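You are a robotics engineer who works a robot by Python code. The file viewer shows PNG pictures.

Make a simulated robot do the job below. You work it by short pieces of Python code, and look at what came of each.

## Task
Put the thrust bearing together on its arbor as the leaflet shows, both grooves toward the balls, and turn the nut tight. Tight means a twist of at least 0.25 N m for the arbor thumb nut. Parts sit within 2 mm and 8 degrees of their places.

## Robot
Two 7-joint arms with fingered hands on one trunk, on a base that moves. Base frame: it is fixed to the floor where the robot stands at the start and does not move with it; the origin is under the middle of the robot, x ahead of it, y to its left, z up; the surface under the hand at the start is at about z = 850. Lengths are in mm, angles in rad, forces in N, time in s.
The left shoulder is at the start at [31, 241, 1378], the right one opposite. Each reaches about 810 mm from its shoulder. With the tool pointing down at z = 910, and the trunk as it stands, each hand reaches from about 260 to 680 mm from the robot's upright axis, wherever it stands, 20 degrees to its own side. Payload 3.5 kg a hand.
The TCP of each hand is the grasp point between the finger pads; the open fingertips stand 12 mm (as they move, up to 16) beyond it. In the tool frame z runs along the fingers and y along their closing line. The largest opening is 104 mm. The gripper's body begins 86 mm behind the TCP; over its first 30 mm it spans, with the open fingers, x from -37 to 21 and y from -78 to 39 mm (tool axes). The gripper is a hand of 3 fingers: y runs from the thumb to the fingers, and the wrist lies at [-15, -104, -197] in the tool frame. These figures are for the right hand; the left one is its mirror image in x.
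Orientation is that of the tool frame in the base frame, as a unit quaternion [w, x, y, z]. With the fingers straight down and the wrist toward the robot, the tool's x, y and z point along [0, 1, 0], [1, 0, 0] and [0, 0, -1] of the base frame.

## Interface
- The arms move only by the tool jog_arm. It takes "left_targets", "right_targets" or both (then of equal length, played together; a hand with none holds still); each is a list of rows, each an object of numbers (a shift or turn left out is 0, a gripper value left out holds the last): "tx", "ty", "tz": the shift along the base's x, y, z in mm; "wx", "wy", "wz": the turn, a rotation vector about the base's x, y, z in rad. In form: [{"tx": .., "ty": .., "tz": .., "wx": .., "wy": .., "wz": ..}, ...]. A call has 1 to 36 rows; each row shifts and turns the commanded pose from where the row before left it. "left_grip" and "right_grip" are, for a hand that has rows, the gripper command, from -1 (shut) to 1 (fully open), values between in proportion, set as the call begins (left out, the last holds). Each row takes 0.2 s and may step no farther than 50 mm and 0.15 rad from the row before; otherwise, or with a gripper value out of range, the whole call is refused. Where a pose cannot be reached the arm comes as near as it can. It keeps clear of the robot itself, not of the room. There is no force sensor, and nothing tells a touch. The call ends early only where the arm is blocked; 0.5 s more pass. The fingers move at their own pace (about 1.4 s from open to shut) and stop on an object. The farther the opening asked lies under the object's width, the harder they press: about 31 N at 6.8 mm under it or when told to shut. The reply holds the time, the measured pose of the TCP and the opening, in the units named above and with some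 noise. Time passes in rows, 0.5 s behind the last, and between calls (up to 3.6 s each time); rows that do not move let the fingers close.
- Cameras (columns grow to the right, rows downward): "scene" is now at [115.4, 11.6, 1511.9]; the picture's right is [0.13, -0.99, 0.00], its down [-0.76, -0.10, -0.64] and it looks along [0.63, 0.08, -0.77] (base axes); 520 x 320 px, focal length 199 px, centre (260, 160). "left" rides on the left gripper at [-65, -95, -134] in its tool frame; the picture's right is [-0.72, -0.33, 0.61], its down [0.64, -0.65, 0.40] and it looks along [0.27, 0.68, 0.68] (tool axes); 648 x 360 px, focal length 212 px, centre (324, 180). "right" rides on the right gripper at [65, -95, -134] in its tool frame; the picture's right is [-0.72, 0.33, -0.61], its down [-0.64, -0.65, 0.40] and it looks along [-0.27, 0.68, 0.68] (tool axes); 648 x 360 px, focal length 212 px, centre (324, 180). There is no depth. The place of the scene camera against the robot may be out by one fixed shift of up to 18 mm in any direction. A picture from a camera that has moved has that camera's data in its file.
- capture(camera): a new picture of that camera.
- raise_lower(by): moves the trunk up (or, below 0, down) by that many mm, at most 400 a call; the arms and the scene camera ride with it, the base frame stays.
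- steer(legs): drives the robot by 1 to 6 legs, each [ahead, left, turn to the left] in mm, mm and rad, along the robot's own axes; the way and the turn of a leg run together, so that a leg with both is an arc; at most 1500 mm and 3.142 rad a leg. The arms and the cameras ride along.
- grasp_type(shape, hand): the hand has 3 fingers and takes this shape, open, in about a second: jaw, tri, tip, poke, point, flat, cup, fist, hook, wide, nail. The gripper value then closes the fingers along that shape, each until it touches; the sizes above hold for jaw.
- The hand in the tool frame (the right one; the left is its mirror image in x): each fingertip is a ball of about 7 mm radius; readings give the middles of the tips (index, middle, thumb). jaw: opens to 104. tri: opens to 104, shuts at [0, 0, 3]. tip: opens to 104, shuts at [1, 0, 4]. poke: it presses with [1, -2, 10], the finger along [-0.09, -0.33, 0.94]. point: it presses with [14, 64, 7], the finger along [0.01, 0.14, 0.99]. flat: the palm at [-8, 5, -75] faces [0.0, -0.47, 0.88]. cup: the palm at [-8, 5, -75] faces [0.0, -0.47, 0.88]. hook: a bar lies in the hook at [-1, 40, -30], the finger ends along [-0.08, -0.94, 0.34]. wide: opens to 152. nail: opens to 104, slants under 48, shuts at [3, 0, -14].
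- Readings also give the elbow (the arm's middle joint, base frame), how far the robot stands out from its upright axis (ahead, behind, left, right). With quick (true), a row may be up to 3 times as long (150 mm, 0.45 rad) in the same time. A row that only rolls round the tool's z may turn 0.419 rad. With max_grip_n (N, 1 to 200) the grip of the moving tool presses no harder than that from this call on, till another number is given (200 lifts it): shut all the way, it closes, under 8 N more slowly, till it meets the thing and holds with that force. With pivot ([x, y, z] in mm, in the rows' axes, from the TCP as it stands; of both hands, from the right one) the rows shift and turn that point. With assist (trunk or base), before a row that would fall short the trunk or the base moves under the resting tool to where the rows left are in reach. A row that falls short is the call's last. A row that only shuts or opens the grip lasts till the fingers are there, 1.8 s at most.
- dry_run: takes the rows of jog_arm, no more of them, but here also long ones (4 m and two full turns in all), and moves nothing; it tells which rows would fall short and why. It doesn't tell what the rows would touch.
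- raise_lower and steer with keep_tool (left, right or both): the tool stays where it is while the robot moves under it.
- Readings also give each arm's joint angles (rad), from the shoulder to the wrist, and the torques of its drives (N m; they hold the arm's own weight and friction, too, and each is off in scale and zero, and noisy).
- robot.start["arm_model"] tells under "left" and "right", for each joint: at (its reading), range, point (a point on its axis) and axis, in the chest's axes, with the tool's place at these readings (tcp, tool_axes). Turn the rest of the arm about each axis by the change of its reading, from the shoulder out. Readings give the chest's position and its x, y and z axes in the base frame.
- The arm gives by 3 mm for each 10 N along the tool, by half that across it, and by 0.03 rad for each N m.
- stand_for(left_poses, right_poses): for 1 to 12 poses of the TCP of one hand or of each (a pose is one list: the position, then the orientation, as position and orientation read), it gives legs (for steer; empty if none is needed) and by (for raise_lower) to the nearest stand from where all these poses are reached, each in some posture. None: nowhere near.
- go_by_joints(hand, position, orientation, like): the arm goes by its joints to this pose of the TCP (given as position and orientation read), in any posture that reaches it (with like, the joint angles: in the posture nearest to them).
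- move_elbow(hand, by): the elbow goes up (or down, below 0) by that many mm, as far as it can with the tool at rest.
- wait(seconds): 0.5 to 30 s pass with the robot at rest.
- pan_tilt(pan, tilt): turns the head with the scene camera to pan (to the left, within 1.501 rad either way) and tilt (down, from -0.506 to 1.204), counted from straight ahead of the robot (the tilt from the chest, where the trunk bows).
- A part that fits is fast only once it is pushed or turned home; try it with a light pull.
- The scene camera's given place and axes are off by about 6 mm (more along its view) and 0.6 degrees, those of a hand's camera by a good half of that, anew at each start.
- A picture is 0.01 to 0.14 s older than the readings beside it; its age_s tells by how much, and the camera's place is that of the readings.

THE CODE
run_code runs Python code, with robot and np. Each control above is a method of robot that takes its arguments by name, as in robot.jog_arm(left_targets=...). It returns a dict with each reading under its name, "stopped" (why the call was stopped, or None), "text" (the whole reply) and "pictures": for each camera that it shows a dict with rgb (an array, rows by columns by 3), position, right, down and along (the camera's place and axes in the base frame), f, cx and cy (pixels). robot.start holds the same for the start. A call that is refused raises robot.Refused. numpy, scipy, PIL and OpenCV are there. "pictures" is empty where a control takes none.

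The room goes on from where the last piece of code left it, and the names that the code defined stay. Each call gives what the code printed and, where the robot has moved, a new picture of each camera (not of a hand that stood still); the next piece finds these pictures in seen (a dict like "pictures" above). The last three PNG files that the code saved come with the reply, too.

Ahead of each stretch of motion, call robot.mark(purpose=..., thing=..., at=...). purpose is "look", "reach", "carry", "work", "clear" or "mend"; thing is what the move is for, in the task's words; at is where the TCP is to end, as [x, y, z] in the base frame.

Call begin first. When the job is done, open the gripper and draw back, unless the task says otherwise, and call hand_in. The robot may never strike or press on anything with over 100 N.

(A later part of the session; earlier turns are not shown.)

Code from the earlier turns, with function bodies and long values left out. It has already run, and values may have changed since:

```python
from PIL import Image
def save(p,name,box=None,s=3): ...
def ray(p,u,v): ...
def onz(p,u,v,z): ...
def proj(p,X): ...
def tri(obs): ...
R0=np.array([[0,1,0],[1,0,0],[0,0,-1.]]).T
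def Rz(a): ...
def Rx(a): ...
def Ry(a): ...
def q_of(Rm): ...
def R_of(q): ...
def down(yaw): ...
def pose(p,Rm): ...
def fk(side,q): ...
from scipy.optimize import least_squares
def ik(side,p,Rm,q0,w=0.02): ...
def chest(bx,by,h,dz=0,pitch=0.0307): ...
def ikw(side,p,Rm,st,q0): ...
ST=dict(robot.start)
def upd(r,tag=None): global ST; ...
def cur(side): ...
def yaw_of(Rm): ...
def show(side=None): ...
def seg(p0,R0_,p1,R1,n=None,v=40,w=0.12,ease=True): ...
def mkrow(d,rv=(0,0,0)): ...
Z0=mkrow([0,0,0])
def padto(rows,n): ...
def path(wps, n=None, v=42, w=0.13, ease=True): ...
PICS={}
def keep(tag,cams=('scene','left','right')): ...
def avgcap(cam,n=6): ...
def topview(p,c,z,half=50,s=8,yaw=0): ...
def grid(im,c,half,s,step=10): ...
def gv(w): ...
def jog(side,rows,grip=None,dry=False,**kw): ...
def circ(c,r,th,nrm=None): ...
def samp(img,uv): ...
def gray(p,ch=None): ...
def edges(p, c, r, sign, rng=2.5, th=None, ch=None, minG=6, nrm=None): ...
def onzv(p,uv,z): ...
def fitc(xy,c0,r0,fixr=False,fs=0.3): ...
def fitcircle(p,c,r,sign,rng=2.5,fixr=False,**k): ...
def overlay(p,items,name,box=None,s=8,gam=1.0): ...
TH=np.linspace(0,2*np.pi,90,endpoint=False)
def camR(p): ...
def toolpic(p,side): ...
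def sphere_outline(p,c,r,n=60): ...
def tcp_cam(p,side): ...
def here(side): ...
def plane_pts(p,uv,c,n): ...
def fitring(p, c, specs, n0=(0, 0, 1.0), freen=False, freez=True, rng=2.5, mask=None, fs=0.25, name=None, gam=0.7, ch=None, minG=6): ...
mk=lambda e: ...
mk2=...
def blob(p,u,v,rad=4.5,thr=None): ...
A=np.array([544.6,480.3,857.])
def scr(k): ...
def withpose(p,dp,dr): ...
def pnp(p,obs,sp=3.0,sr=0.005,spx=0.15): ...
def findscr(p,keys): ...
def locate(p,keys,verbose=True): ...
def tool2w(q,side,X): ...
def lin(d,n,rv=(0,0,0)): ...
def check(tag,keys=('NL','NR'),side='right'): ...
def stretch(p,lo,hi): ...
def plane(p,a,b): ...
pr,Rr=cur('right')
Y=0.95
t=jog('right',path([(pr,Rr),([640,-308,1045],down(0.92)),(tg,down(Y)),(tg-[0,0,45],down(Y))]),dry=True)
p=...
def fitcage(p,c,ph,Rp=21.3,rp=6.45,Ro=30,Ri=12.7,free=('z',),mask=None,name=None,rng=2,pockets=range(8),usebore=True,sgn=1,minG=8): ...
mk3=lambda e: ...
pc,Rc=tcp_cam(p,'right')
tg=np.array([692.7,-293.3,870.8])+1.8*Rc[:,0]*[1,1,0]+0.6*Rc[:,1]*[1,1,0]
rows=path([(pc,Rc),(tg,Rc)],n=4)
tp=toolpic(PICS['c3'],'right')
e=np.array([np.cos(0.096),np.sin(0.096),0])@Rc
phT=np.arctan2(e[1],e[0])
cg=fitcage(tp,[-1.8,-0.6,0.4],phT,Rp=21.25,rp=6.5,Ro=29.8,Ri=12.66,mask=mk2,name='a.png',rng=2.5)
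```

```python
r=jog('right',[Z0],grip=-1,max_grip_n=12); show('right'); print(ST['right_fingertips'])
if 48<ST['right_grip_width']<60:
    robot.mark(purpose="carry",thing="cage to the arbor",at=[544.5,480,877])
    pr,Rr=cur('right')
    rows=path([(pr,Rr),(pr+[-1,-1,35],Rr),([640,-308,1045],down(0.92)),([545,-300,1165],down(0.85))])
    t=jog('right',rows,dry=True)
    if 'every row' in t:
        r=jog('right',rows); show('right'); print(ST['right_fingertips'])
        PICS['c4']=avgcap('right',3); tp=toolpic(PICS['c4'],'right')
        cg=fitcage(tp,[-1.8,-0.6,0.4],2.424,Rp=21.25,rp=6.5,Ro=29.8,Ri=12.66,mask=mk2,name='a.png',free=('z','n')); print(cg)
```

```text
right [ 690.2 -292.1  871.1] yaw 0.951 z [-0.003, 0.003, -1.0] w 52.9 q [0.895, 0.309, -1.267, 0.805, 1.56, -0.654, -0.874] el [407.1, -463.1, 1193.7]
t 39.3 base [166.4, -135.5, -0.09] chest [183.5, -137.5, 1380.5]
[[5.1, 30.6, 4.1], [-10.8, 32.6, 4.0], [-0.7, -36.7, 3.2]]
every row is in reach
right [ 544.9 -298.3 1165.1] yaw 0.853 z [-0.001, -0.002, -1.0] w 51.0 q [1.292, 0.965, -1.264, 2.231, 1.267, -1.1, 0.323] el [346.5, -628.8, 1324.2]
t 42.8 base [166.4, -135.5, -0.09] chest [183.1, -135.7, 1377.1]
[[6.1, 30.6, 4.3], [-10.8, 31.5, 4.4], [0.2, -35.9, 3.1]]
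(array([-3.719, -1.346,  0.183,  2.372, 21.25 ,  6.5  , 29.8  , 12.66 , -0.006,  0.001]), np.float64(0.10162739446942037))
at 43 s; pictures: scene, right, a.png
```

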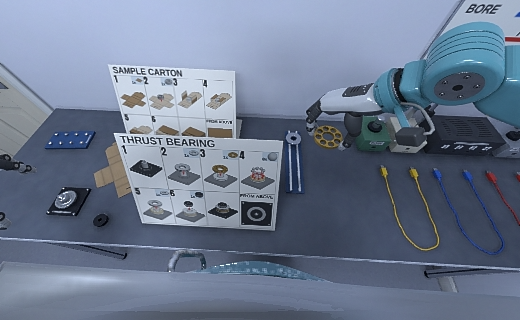

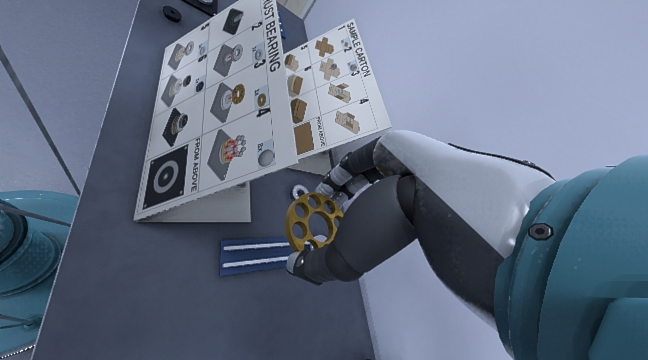

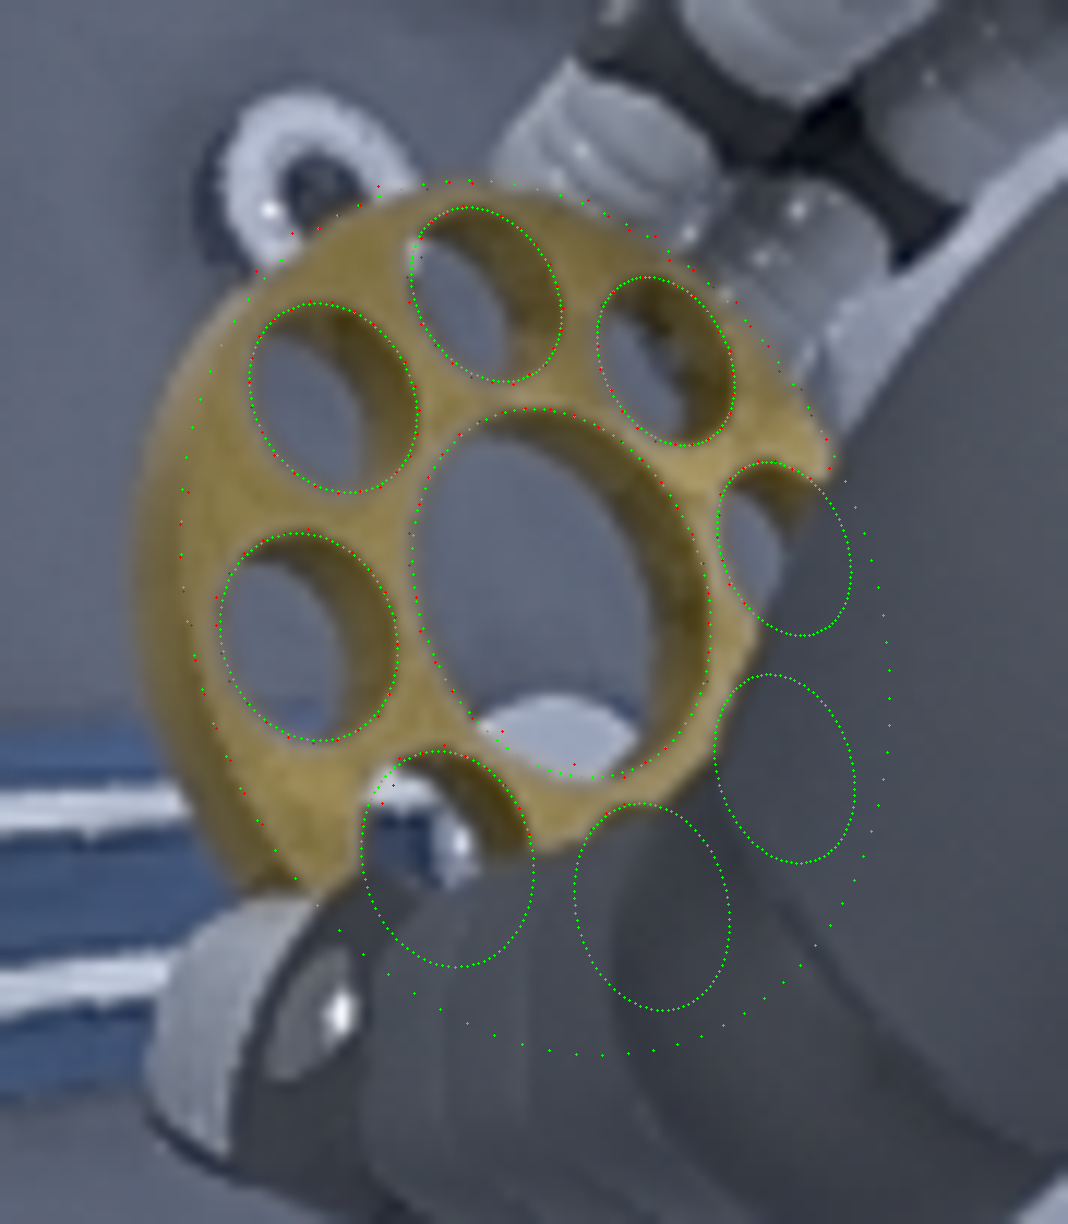

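```python
np.set_printoptions(precision=2)
for dz in (0,-80):
  st=(222,460,-0.09,dz); print(st)
  q0=np.array([0.3,0.6,0.6,1.8,0.2,-1.2,0.0])
  for p_,yaws in (([831,542,866],(-0.6,-0.3,0)),([831,662,866],(-0.6,-0.3,0)),([545,480,890],(0.8,0.4,0,-0.5,-1.0,-1.5,-2.0,-2.4))):
    for yaw in yaws:
        q_,e,pts=ikw('left',p_,down(yaw),st,q0); print('  ',p_,yaw,round(e,1),q_,pts[3].round())
```

```text
(222, 460, -0.09, 0)
   [831, 542, 866] -0.6 0.0 [ 0.82 -0.11  0.21  0.43  0.23 -0.68 -0.78] [ 505.  648. 1187.]
   [831, 542, 866] -0.3 0.0 [ 0.7  -0.15  0.09  0.64 -0.05 -0.67 -0.21] [ 478.  635. 1163.]
   [831, 542, 866] 0 0.0 [ 0.69 -0.2   0.06  0.65 -0.41 -0.69  0.34] [ 472.  620. 1162.]
   [831, 662, 866] -0.6 0.0 [ 0.76  0.07  0.28  0.54  0.42 -0.84 -1.01] [ 497.  706. 1173.]
   [831, 662, 866] -0.3 0.0 [ 0.63  0.04  0.15  0.78  0.25 -0.78 -0.49] [ 468.  696. 1145.]
   [831, 662, 866] 0 0.0 [ 0.58 -0.02  0.15  0.86 -0.09 -0.76 -0.01] [ 456.  678. 1136.]
   [545, 480, 890] 0.8 0.0 [-0.13 -0.32 -0.59  1.6  -1.   -1.54  1.42] [ 242.  589. 1097.]
   [545, 480, 890] 0.4 0.0 [-0.24 -0.25 -0.56  1.76 -0.89 -1.29  1.03] [ 213.  613. 1093.]
   [545, 480, 890] 0 0.0 [-0.31 -0.21 -0.47  1.87 -0.64 -1.07  0.53] [ 195.  629. 1094.]
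   [545, 480, 890] -0.5 0.0 [-0.23 -0.01 -0.46  1.93 -0.14 -1.05  0.02] [ 219.  684. 1080.]
   [545, 480, 890] -1.0 0.0 [-0.08  0.17 -0.49  1.88  0.35 -1.11 -0.43] [ 271.  735. 1077.]
   [545, 480, 890] -1.5 0.0 [ 0.07  0.18 -0.47  1.74  0.7  -1.31 -0.96] [ 316.  734. 1080.]
   [545, 480, 890] -2.0 0.0 [ 0.22  0.1  -0.45  1.54  0.81 -1.59 -1.43] [ 359.  707. 1087.]
   [545, 480, 890] -2.4 0.0 [ 0.35  0.03 -0.48  1.36  0.8  -1.78 -1.76] [ 392.  682. 1099.]
(222, 460, -0.09, -80)
   [831, 542, 866] -0.6 0.0 [ 0.68 -0.08 -0.01  0.97  0.25 -1.05 -0.53] [ 477.  654. 1076.]
   [831, 542, 866] -0.3 0.0 [ 0.62 -0.13 -0.03  1.07 -0.01 -1.02 -0.14] [ 461.  640. 1066.]
   [831, 542, 866] 0 0.0 [ 0.61 -0.2  -0.03  1.07 -0.3  -1.03  0.24] [ 454.  619. 1066.]
   [831, 662, 866] -0.6 0.0 [ 0.65  0.11  0.1   1.02  0.45 -1.14 -0.73] [ 474.  716. 1071.]
   [831, 662, 866] -0.3 0.0 [ 0.57  0.08  0.06  1.15  0.24 -1.09 -0.34] [ 456.  706. 1055.]
   [831, 662, 866] 0 0.0 [ 0.54  0.    0.07  1.21 -0.05 -1.08  0.02] [ 447.  684. 1049.]
   [545, 480, 890] 0.8 0.0 [-0.1  -0.33 -0.68  1.84 -1.02 -1.76  1.25] [ 249.  584. 1018.]
   [545, 480, 890] 0.4 0.0 [-0.19 -0.24 -0.66  2.   -0.88 -1.55  0.89] [ 225.  611. 1012.]
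   [545, 480, 890] 0 0.0 [-0.24 -0.16 -0.6   2.11 -0.62 -1.39  0.5 ] [ 214.  639. 1007.]
   [545, 480, 890] -0.5 0.0 [-0.16  0.02 -0.54  2.18 -0.14 -1.36  0.08] [241. 692. 997.]
   [545, 480, 890] -1.0 0.0 [-0.01  0.2  -0.51  2.13  0.36 -1.38 -0.29] [293. 740. 999.]
   [545, 480, 890] -1.5 0.0 [ 0.15  0.23 -0.49  1.98  0.74 -1.5  -0.75] [ 338.  746. 1006.]
   [545, 480, 890] -2.0 0.0 [ 0.29  0.15 -0.48  1.78  0.91 -1.75 -1.2 ] [ 378.  720. 1014.]
   [545, 480, 890] -2.4 0.0 [ 0.4   0.08 -0.51  1.61  0.94 -1.94 -1.53] [ 407.  694. 1026.]
at 43 s; pictures: none, as the robot has not moved
```

```python
r=upd(robot.steer(legs=[[2,598,0]])); show()
PICS['d1']=avgcap('right',3); PICS['d1_left']=avgcap('left',3)
CT=np.array([-3.7,-1.35,0.2])
pr,Rr=cur('right')
Rt=down(0.85)
tg=np.array([A[0],A[1],905.])-Rt@CT
rows=path([(pr,Rr),([560,430,1060],Rt),(tg+[0,0,35],Rt),(tg,Rt)])
t=jog('right',rows,dry=True)
if 'every row' in t:
    r=jog('right',rows); show('right')
    q=check('d2'); tp=toolpic(PICS['d2'],'right')
    cg=fitcage(tp,CT,2.372,Rp=21.25,rp=6.5,Ro=29.8,Ri=12.66,mask=mk2,name='a.png',free=('z','n')); print(cg)
    print('cage top centre',tool2w(q,'right',cg[0][:3]))
    save(q,'b.png',(220,160,380,320),7)
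```

```text
left [ 507.4  935.4 1121.2] yaw 0.210 z [0.001, -0.006, -1.0] w 103.5 q [-0.586, 0.543, 1.065, 2.417, 0.963, -1.552, 0.138] el [168.2, 892.0, 1170.1]
right [ 603.2  303.  1164.5] yaw 0.847 z [0.001, -0.003, -1.0] w 50.4 q [1.292, 0.965, -1.264, 2.231, 1.267, -1.1, 0.323] el [403.7, -24.7, 1324.3]
t 46.1 base [229.5, 465.2, -0.087] chest [240.9, 468.0, 1376.9]
every row is in reach
right [541.6 482.5 905.6] yaw 0.847 z [-0.001, -0.002, -1.0] w 50.2 q [0.785, 0.361, -1.635, 1.803, 0.307, -0.922, 0.759] el [428.8, 127.4, 1162.6]
t 48.7 base [228.8, 466.5, -0.098] chest [240.1, 466.8, 1376.9]
pnp dp [ 0.46  0.62 -0.21] dr [0.0007, -0.0002, -0.0011] res [ 0.01  0.   -0.01 -0.  ]
(array([-4.27, -1.23,  0.52,  2.37, 21.25,  6.5 , 29.8 , 12.66,  0.  , -0.  ]), np.float64(0.0963180277492377))
cage top centre [544.27 478.91 904.46]
at 49 s; pictures: scene, right, left, a.png, b.png
```

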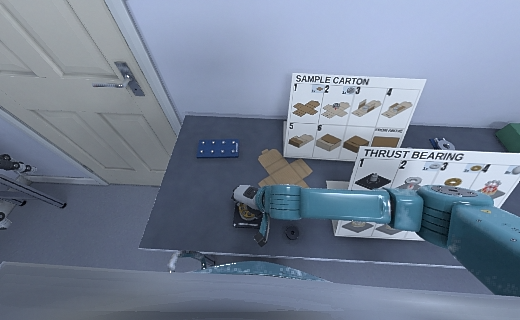

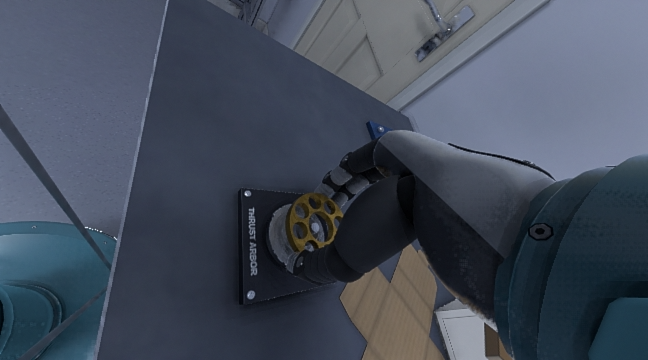

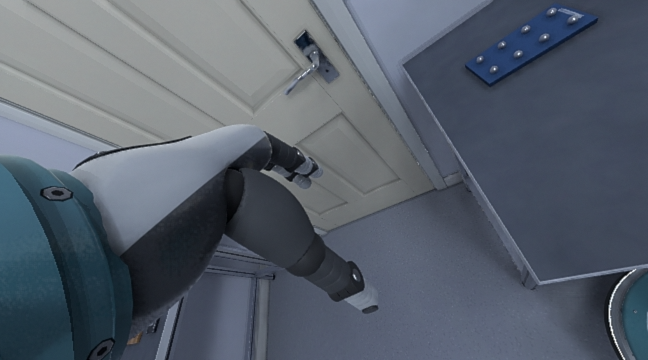

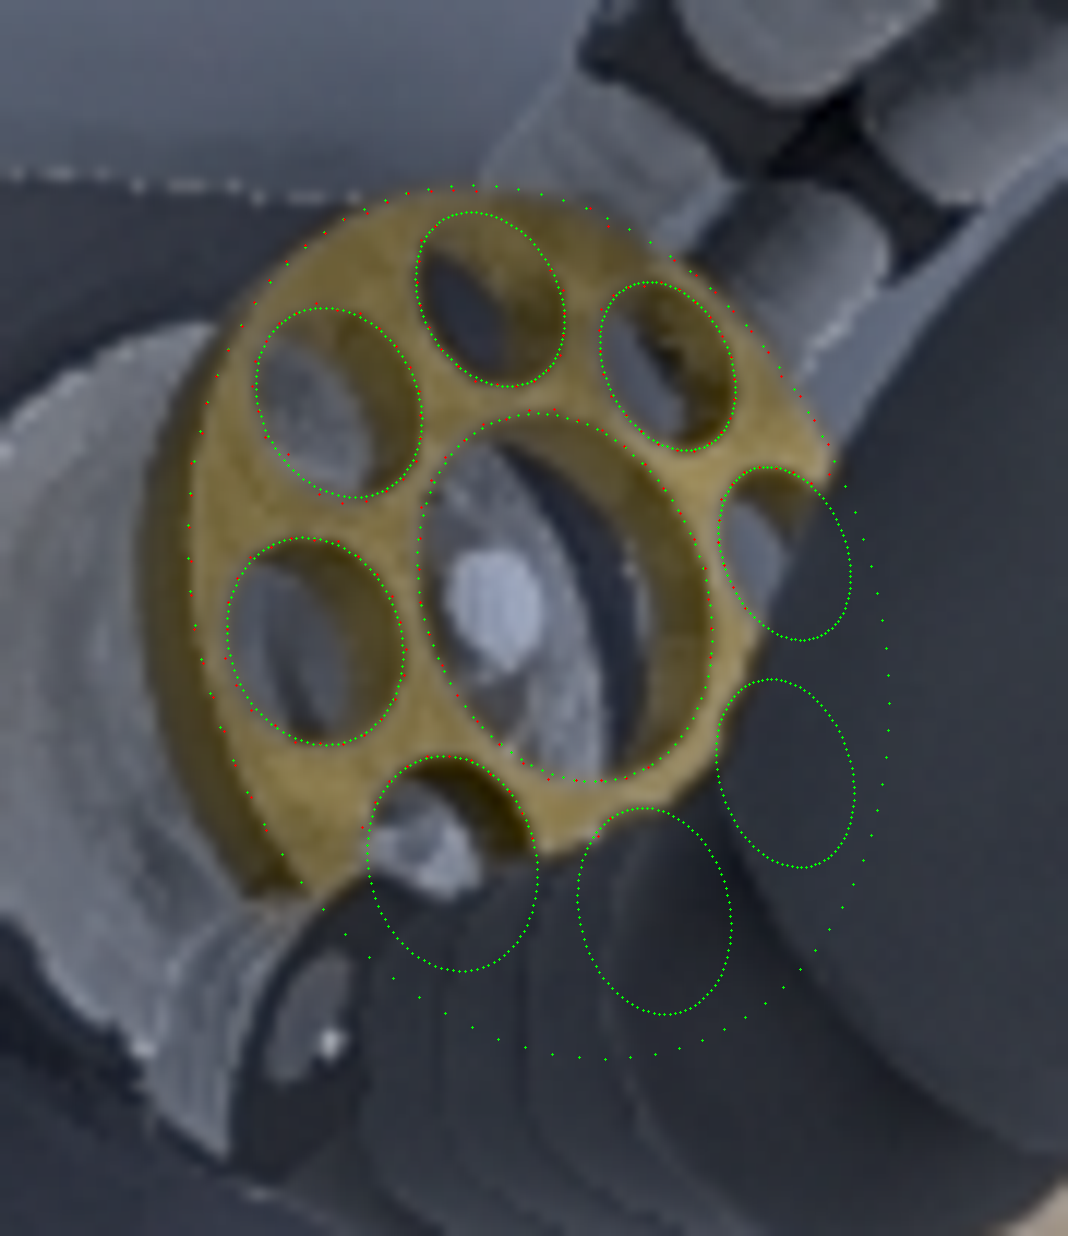

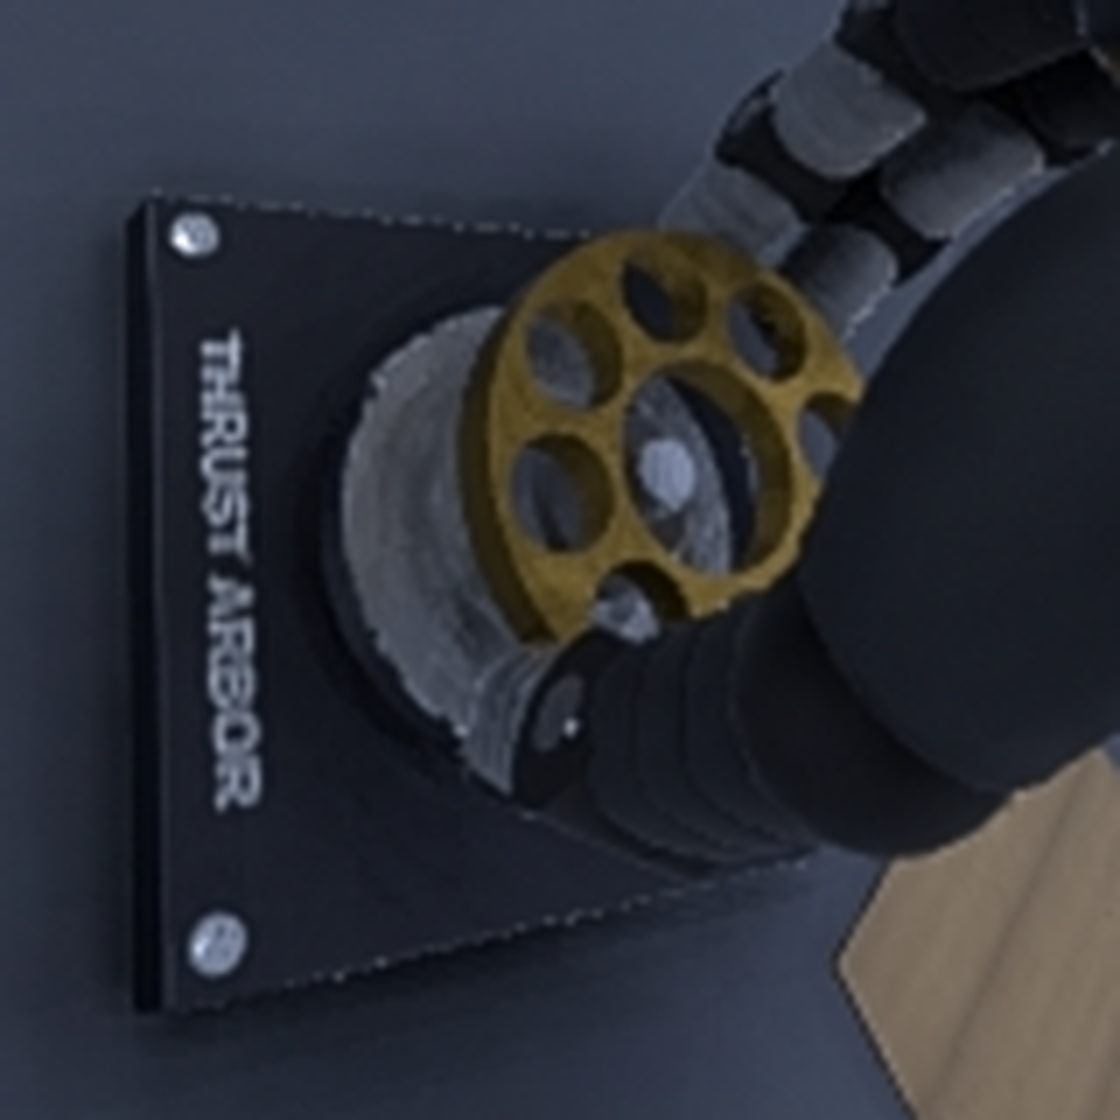

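```python
CT=cg[0][:3].copy()
d=np.array([A[0],A[1],885])-tool2w(q,'right',CT); print(d)
rows=[mkrow([d[0]*0.6,d[1]*0.6,-2]),mkrow([d[0]*0.4,d[1]*0.4,-4])]+lin([0,0,d[2]+6],4)
r=jog('right',rows); show('right'); print(ST['right_joint torques'])
q=check('d3'); tp=toolpic(PICS['d3'],'right')
cg=fitcage(tp,CT,2.372,Rp=21.25,rp=6.5,Ro=29.8,Ri=12.66,mask=mk2,free=('z','n'),usebore=False); print(cg)
print('cage top centre',tool2w(q,'right',cg[0][:3]))
save(q,'b.png',(220,160,380,320),7)
```

```text
[  0.33   1.39 -19.46]
right [541.5 483.8 886.3] yaw 0.847 z [-0.001, -0.002, -1.0] w 50.1 q [0.754, 0.342, -1.641, 1.731, 0.281, -0.871, 0.754] el [423.2, 134.6, 1154.2]
t 50.2 base [228.8, 466.5, -0.098] chest [240.2, 466.9, 1376.9]
[9.43, -1.56, 4.81, 4.12, -0.42, 0.62, 0.07]
pnp dp [ 0.01  0.01 -0.8 ] dr [-0.0002, 0.0002, 0.0002] res [-0.  0.  0. -0.]
(array([-4.35, -1.2 ,  0.57,  2.37, 21.25,  6.5 , 29.8 , 12.66,  0.  , -0.01]), np.float64(0.09103379178074844))
cage top centre [544.98 480.79 884.7 ]
at 50 s; pictures: scene, right, b.png
```

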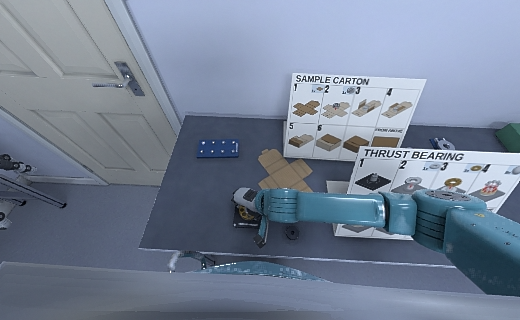

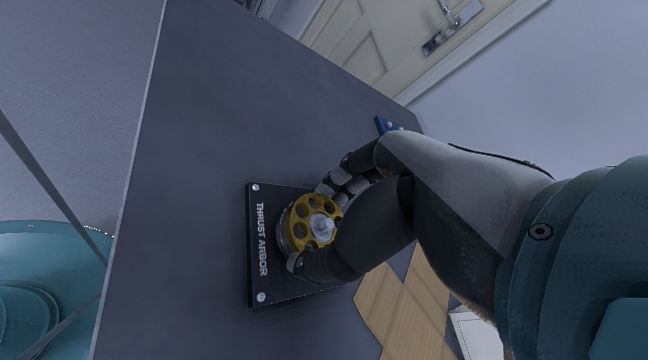

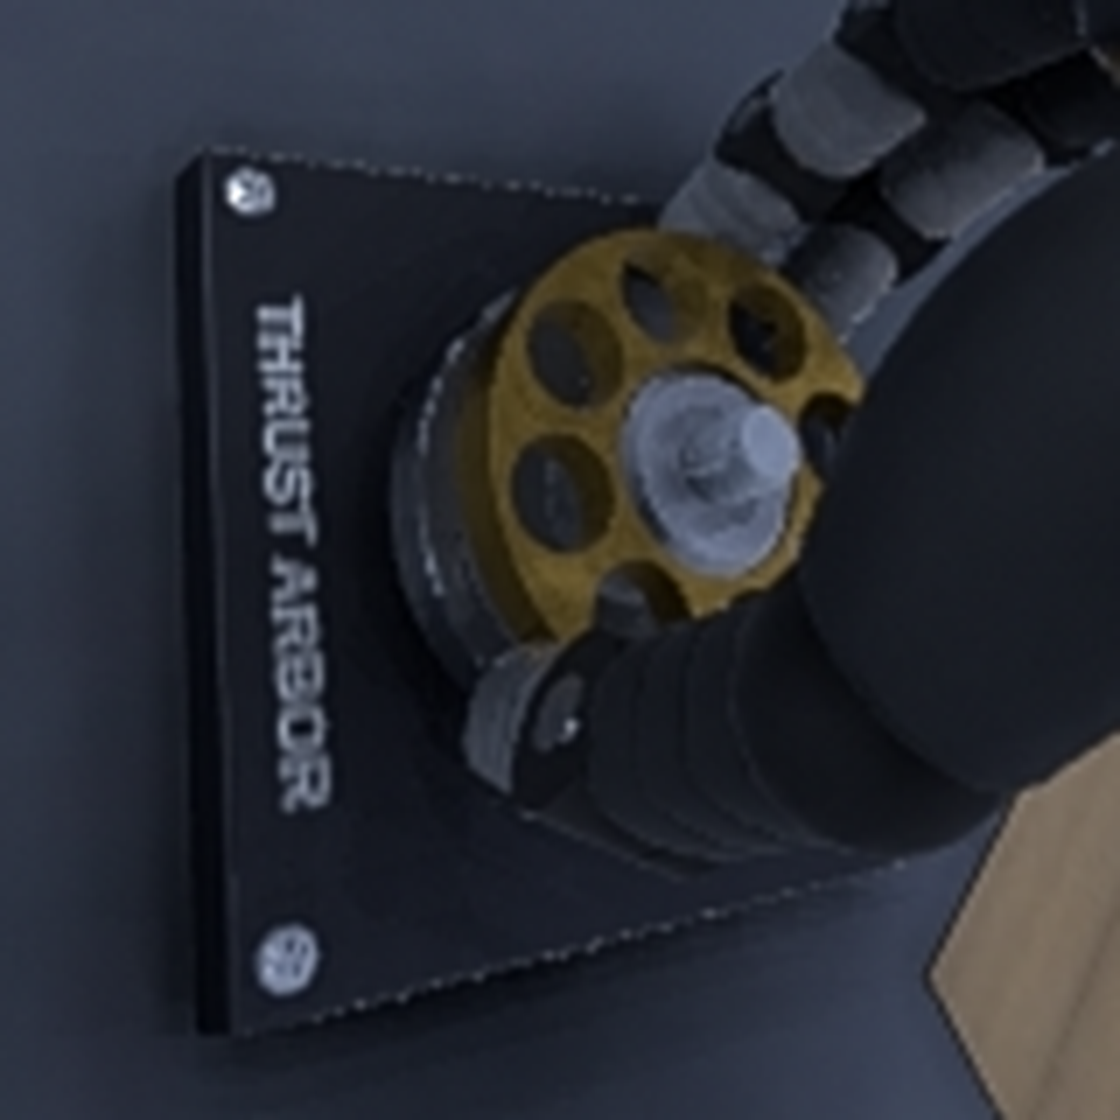

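```python
r=jog('right',lin([-0.2,-0.3,-7.8],3)); show('right'); print(ST['right_joint torques'])
q=check('d4'); print('cage top centre',tool2w(q,'right',CT))
robot.mark(purpose="clear",thing="cage",at=[590,310,1165])
r=jog('right',[mkrow([0,0,0.5]),Z0,Z0]+path([(np.zeros(3),R0),([0,0,70],R0)],n=4),grip=gv(78)); show('right')
q=check('d5',('NL','NR','FL'))
e=np.array([np.cos(2.37),np.sin(2.37),0])@cur('right')[1].T; ph=np.arctan2(e[1],e[0])%(np.pi/4)
cg=fitcage(q,[A[0],A[1],876.6],ph,Rp=21.25,rp=6.5,Ro=29.8,Ri=12.66,mask=lambda e:e[:,1]<260,free=('z',),usebore=False,pockets=[2,3,4,5],name='a.png'); print(cg)
```

```text
right [540.6 483.6 878.5] yaw 0.847 z [0.0, 0.0, -1.0] w 49.8 q [0.742, 0.339, -1.641, 1.71, 0.267, -0.853, 0.754] el [420.2, 134.7, 1152.5]
t 51.3 base [228.8, 466.5, -0.098] chest [240.2, 466.9, 1376.9]
[8.58, -0.39, 3.76, 3.83, -0.18, 0.25, 0.06]
pnp dp [ 1.45  0.56 -0.67] dr [0.0003, -0.0005, -0.0005] res [ 0.01  0.01 -0.   -0.  ]
cage top centre [544.22 480.6  878.26]
right [542.  483.4 949.4] yaw 0.847 z [-0.001, 0.003, -1.0] w 77.7 q [0.845, 0.377, -1.604, 1.929, 0.372, -1.035, 0.764] el [439.5, 120.8, 1175.9]
t 54.3 base [228.8, 466.5, -0.098] chest [240.1, 466.8, 1377.4]
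pnp dp [-0.02  0.64 -0.85] dr [0.001, 0.0005, 0.0012] res [ 0.05  0.02 -0.02  0.02 -0.04 -0.05]
(array([544.17, 480.32, 877.52,   0.06,  21.25,   6.5 ,  29.8 ,  12.66,  -0.  ,   0.  ]), np.float64(0.0882580952282579))
at 54 s; pictures: scene, right, a.png
```

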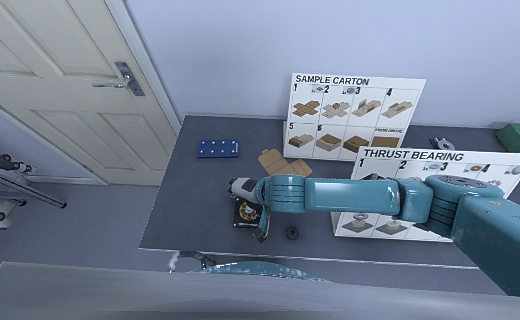

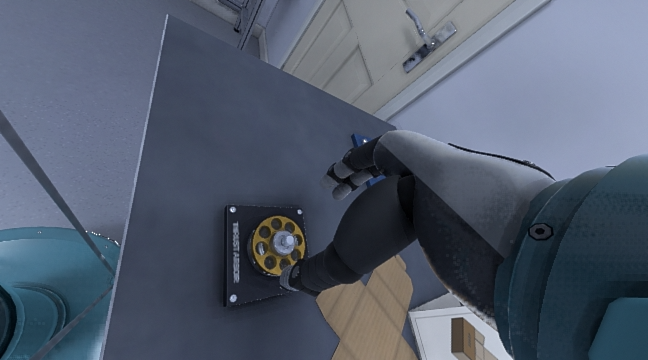

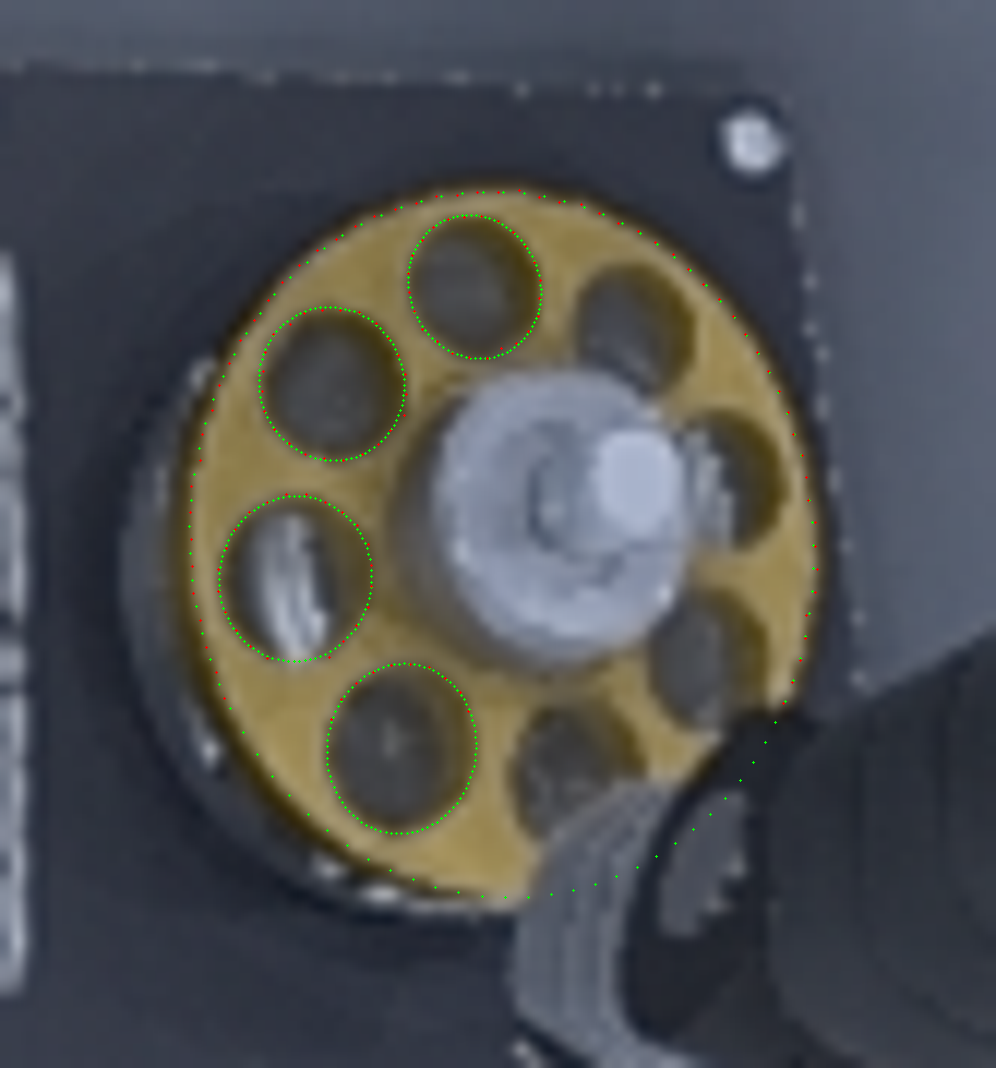

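```python
CAGE=dict(c=np.array([544.4,480.3,877.2]),ph=0.06)
robot.mark(purpose="reach",thing="first ball on the tray",at=[788,542,865])
r=upd(robot.grasp_type(shape='nail',hand='left')); print(ST['left_shape'],ST['left_fingertips'],ST['left_grip_width'])
pl,Rl=cur('left');pr,Rr=cur('right')
rl=path([(pl,Rl),([680,790,1070],down(0.0)),([790,590,965],down(-0.2))])
rr=path([(pr,Rr),([560,430,1060],down(0.85)),([590,310,1165],down(0.85))],n=len(rl))
n=max(len(rl),len(rr)); rl=padto(rl,n); rr=padto(rr,n)
t=robot.dry_run(left_targets=rl,right_targets=rr)['text']; print(t)
if 'every row' in t:
    r=upd(robot.jog_arm(left_targets=rl,right_targets=rr,left_grip=gv(23))); show(); print(ST['left_fingertips'])
    PICS['e1']=avgcap('left',4); save(PICS['e1'],'a.png',(260,130,460,330),6)
```

```text
nail [[0.7, 58.0, 1.9], [8.4, -3.4, -42.1], [0.8, -59.6, 1.9]] 97.6
every row is in reach
left fingertips at the last pose, as now bent (base frame): [[847.0, 579.0, 963.0], [789.0, 600.0, 1009.0], [732.0, 603.0, 963.0]]
right fingertips at the last pose, as now bent (base frame): [[615.0, 349.0, 1161.0], [628.0, 338.0, 1161.0], [559.0, 275.0, 1162.0]]
left [791.7 590.9 964.5] yaw -0.201 z [0.003, 0.005, -1.0] w 23.2 q [0.518, 0.283, -0.504, 1.466, 0.237, -1.164, 0.372] el [446.6, 758.7, 1133.2]
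right [ 588.7  310.5 1166. ] yaw 0.850 z [-0.002, 0.001, -1.0] w 77.7 q [1.281, 0.963, -1.265, 2.281, 1.23, -1.11, 0.377] el [403.7, -24.6, 1327.1]
t 58.9 base [228.8, 466.5, -0.098] chest [240.0, 466.3, 1379.3]
[[-1.8, 18.6, -13.9], [9.0, -4.0, -47.2], [-2.3, -18.8, -15.2]]
at 59 s; pictures: scene, right, left, a.png
```

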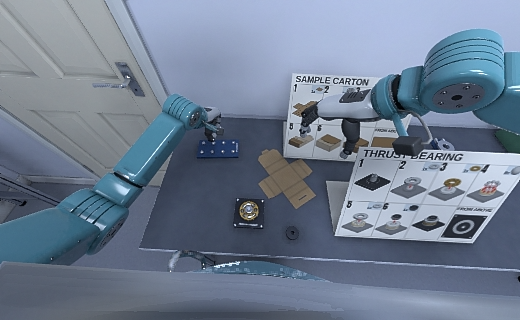

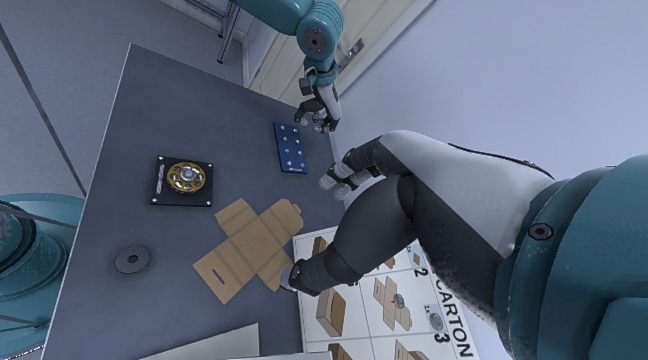

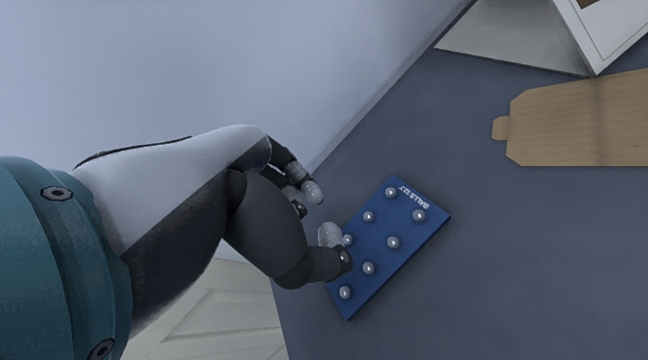

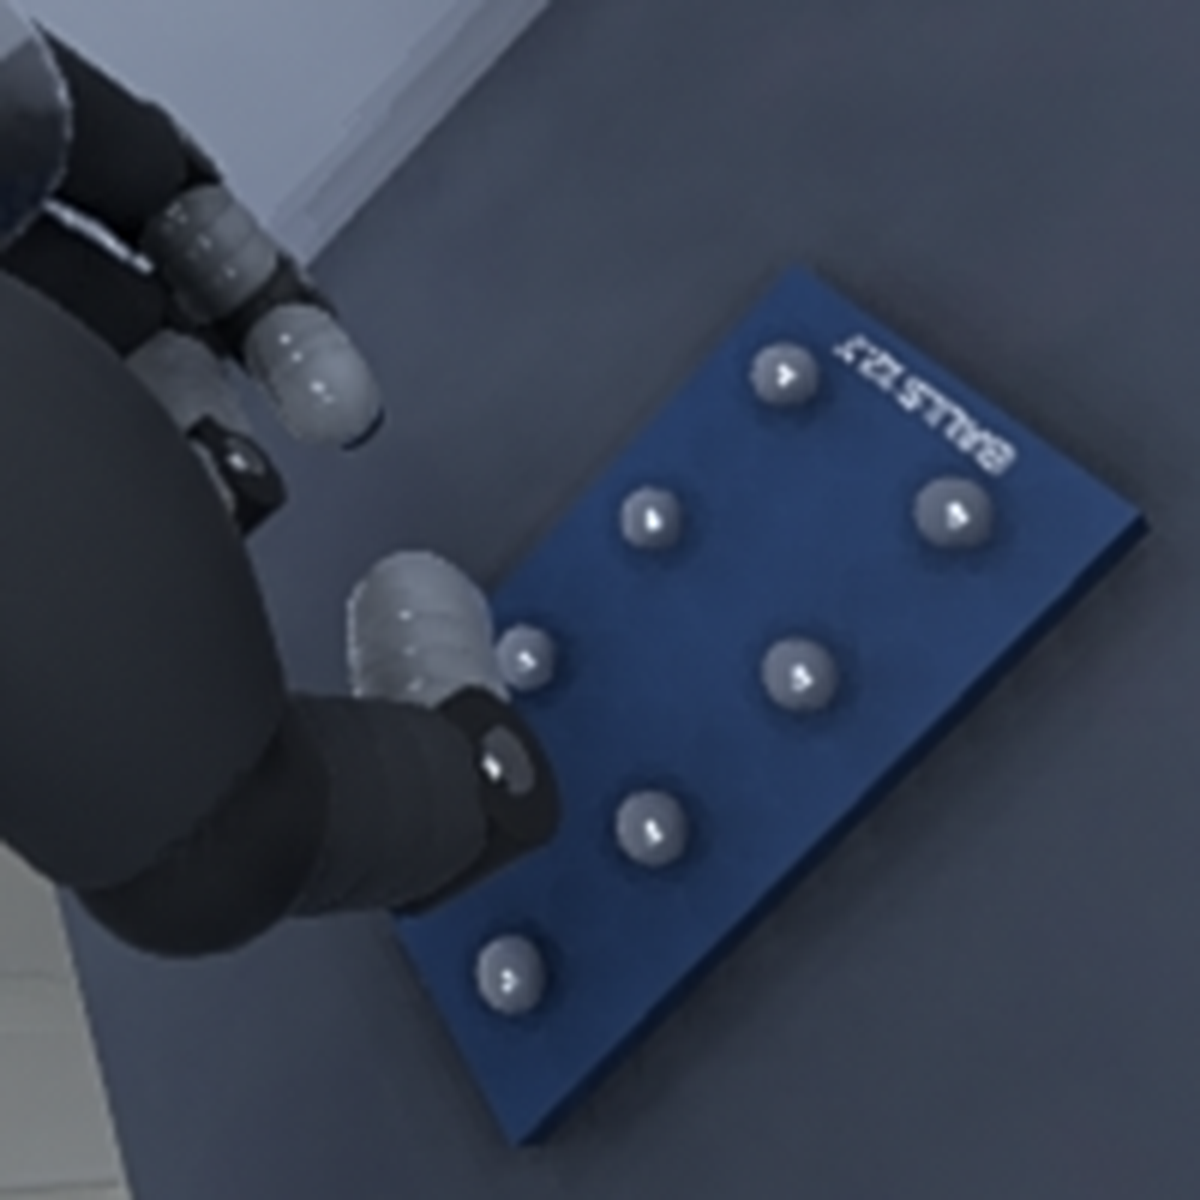

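```python
RB=6.35
def ball_edges(p,c,rng=1.8,ch=(1,0.3,-0.55),sign=-1,minG=5,n=48,r=RB):
    c=np.array(c,float); d=c-p['position']; D=np.linalg.norm(d); d=d/D
    return edges(p,c-d*r*r/D,r*np.sqrt(1-(r/D)**2),sign,rng,th=np.linspace(0,2*np.pi,n,endpoint=False),ch=ch,nrm=d,minG=minG)
def rays(p,uv):
    d=p['along']+np.outer((uv[:,0]-p['cx'])/p['f'],p['right'])+np.outer((uv[:,1]-p['cy'])/p['f'],p['down']); return d/np.linalg.norm(d,axis=1)[:,None]
def fitball(p,c,mask=None,rng=2.0,**k):
    # keeps the depth, fits direction and apparent radius
    c=np.array(c,float); r=RB
    for it in range(3):
        e=ball_edges(p,c,rng if it==0 else 1.2,r=r,**k)
        if mask is not None: e=e[mask(e)]
        dd=rays(p,e); D=np.linalg.norm(c-p['position']); u0=(c-p['position'])/D
        f=lambda a:np.r_[np.linalg.norm(np.cross(dd,a[:3]-p['position']),axis=1)-a[3],(np.linalg.norm(a[:3]-p['position'])-D)*10,(a[3]-RB)*0.7]
        s=least_squares(f,np.r_[c,r],loss='soft_l1',f_scale=0.2); c=s.x[:3]; r=s.x[3]
    return proj(p,c),r,e
E1=PICS['e1']
bpx={'n0':(955,513),'n1':(800,675),'n2':(653,828),'n3':(511,974),'f0':(785,374),'f1':(651,517),'f2':(526,657)}
B0={'n0':(788,542),'n1':(787,582),'n2':(788,622),'n3':(787,662),'f0':(831,542),'f1':(831,582),'f2':(831,622),'f3':(831,662)}
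OB={k:[] for k in B0}; its=[]
for k,(u,v) in bpx.items():
    uv,r_,e=fitball(E1,onz(E1,260+u/6,130+v/6,862)); OB[k].append((E1,*uv)); its.append((e,(255,0,0))); print(k,uv,r_,onz(E1,*uv,862))
overlay(E1,its,'a.png',s=10,gam=0.7)
DL=PICS['d1_left']; save(DL,'b.png',(460,0,610,90),9)
PICS['e1r']=avgcap('right',4); save(PICS['e1r'],'c.png',(265,75,345,180),10)
```

```text
n0 [418.89 215.45] 6.383199164411865 [784.9  539.67 862.  ]
n1 [393.21 242.41] 6.442431906082457 [785.13 580.66 862.  ]
n2 [368.6  267.93] 6.50837573266308 [785.61 621.59 862.  ]
n3 [345.19 292.35] 6.56495600278078 [785.96 662.47 862.  ]
f0 [390.78 192.44] 6.448095057938023 [829.78 539.28 862.  ]
f1 [368.5  216.37] 6.234231554521356 [830.52 580.31 862.  ]
f2 [347.7  239.54] 6.354678582383446 [830.44 620.98 862.  ]
at 59 s; pictures: a.png, b.png, c.png
```

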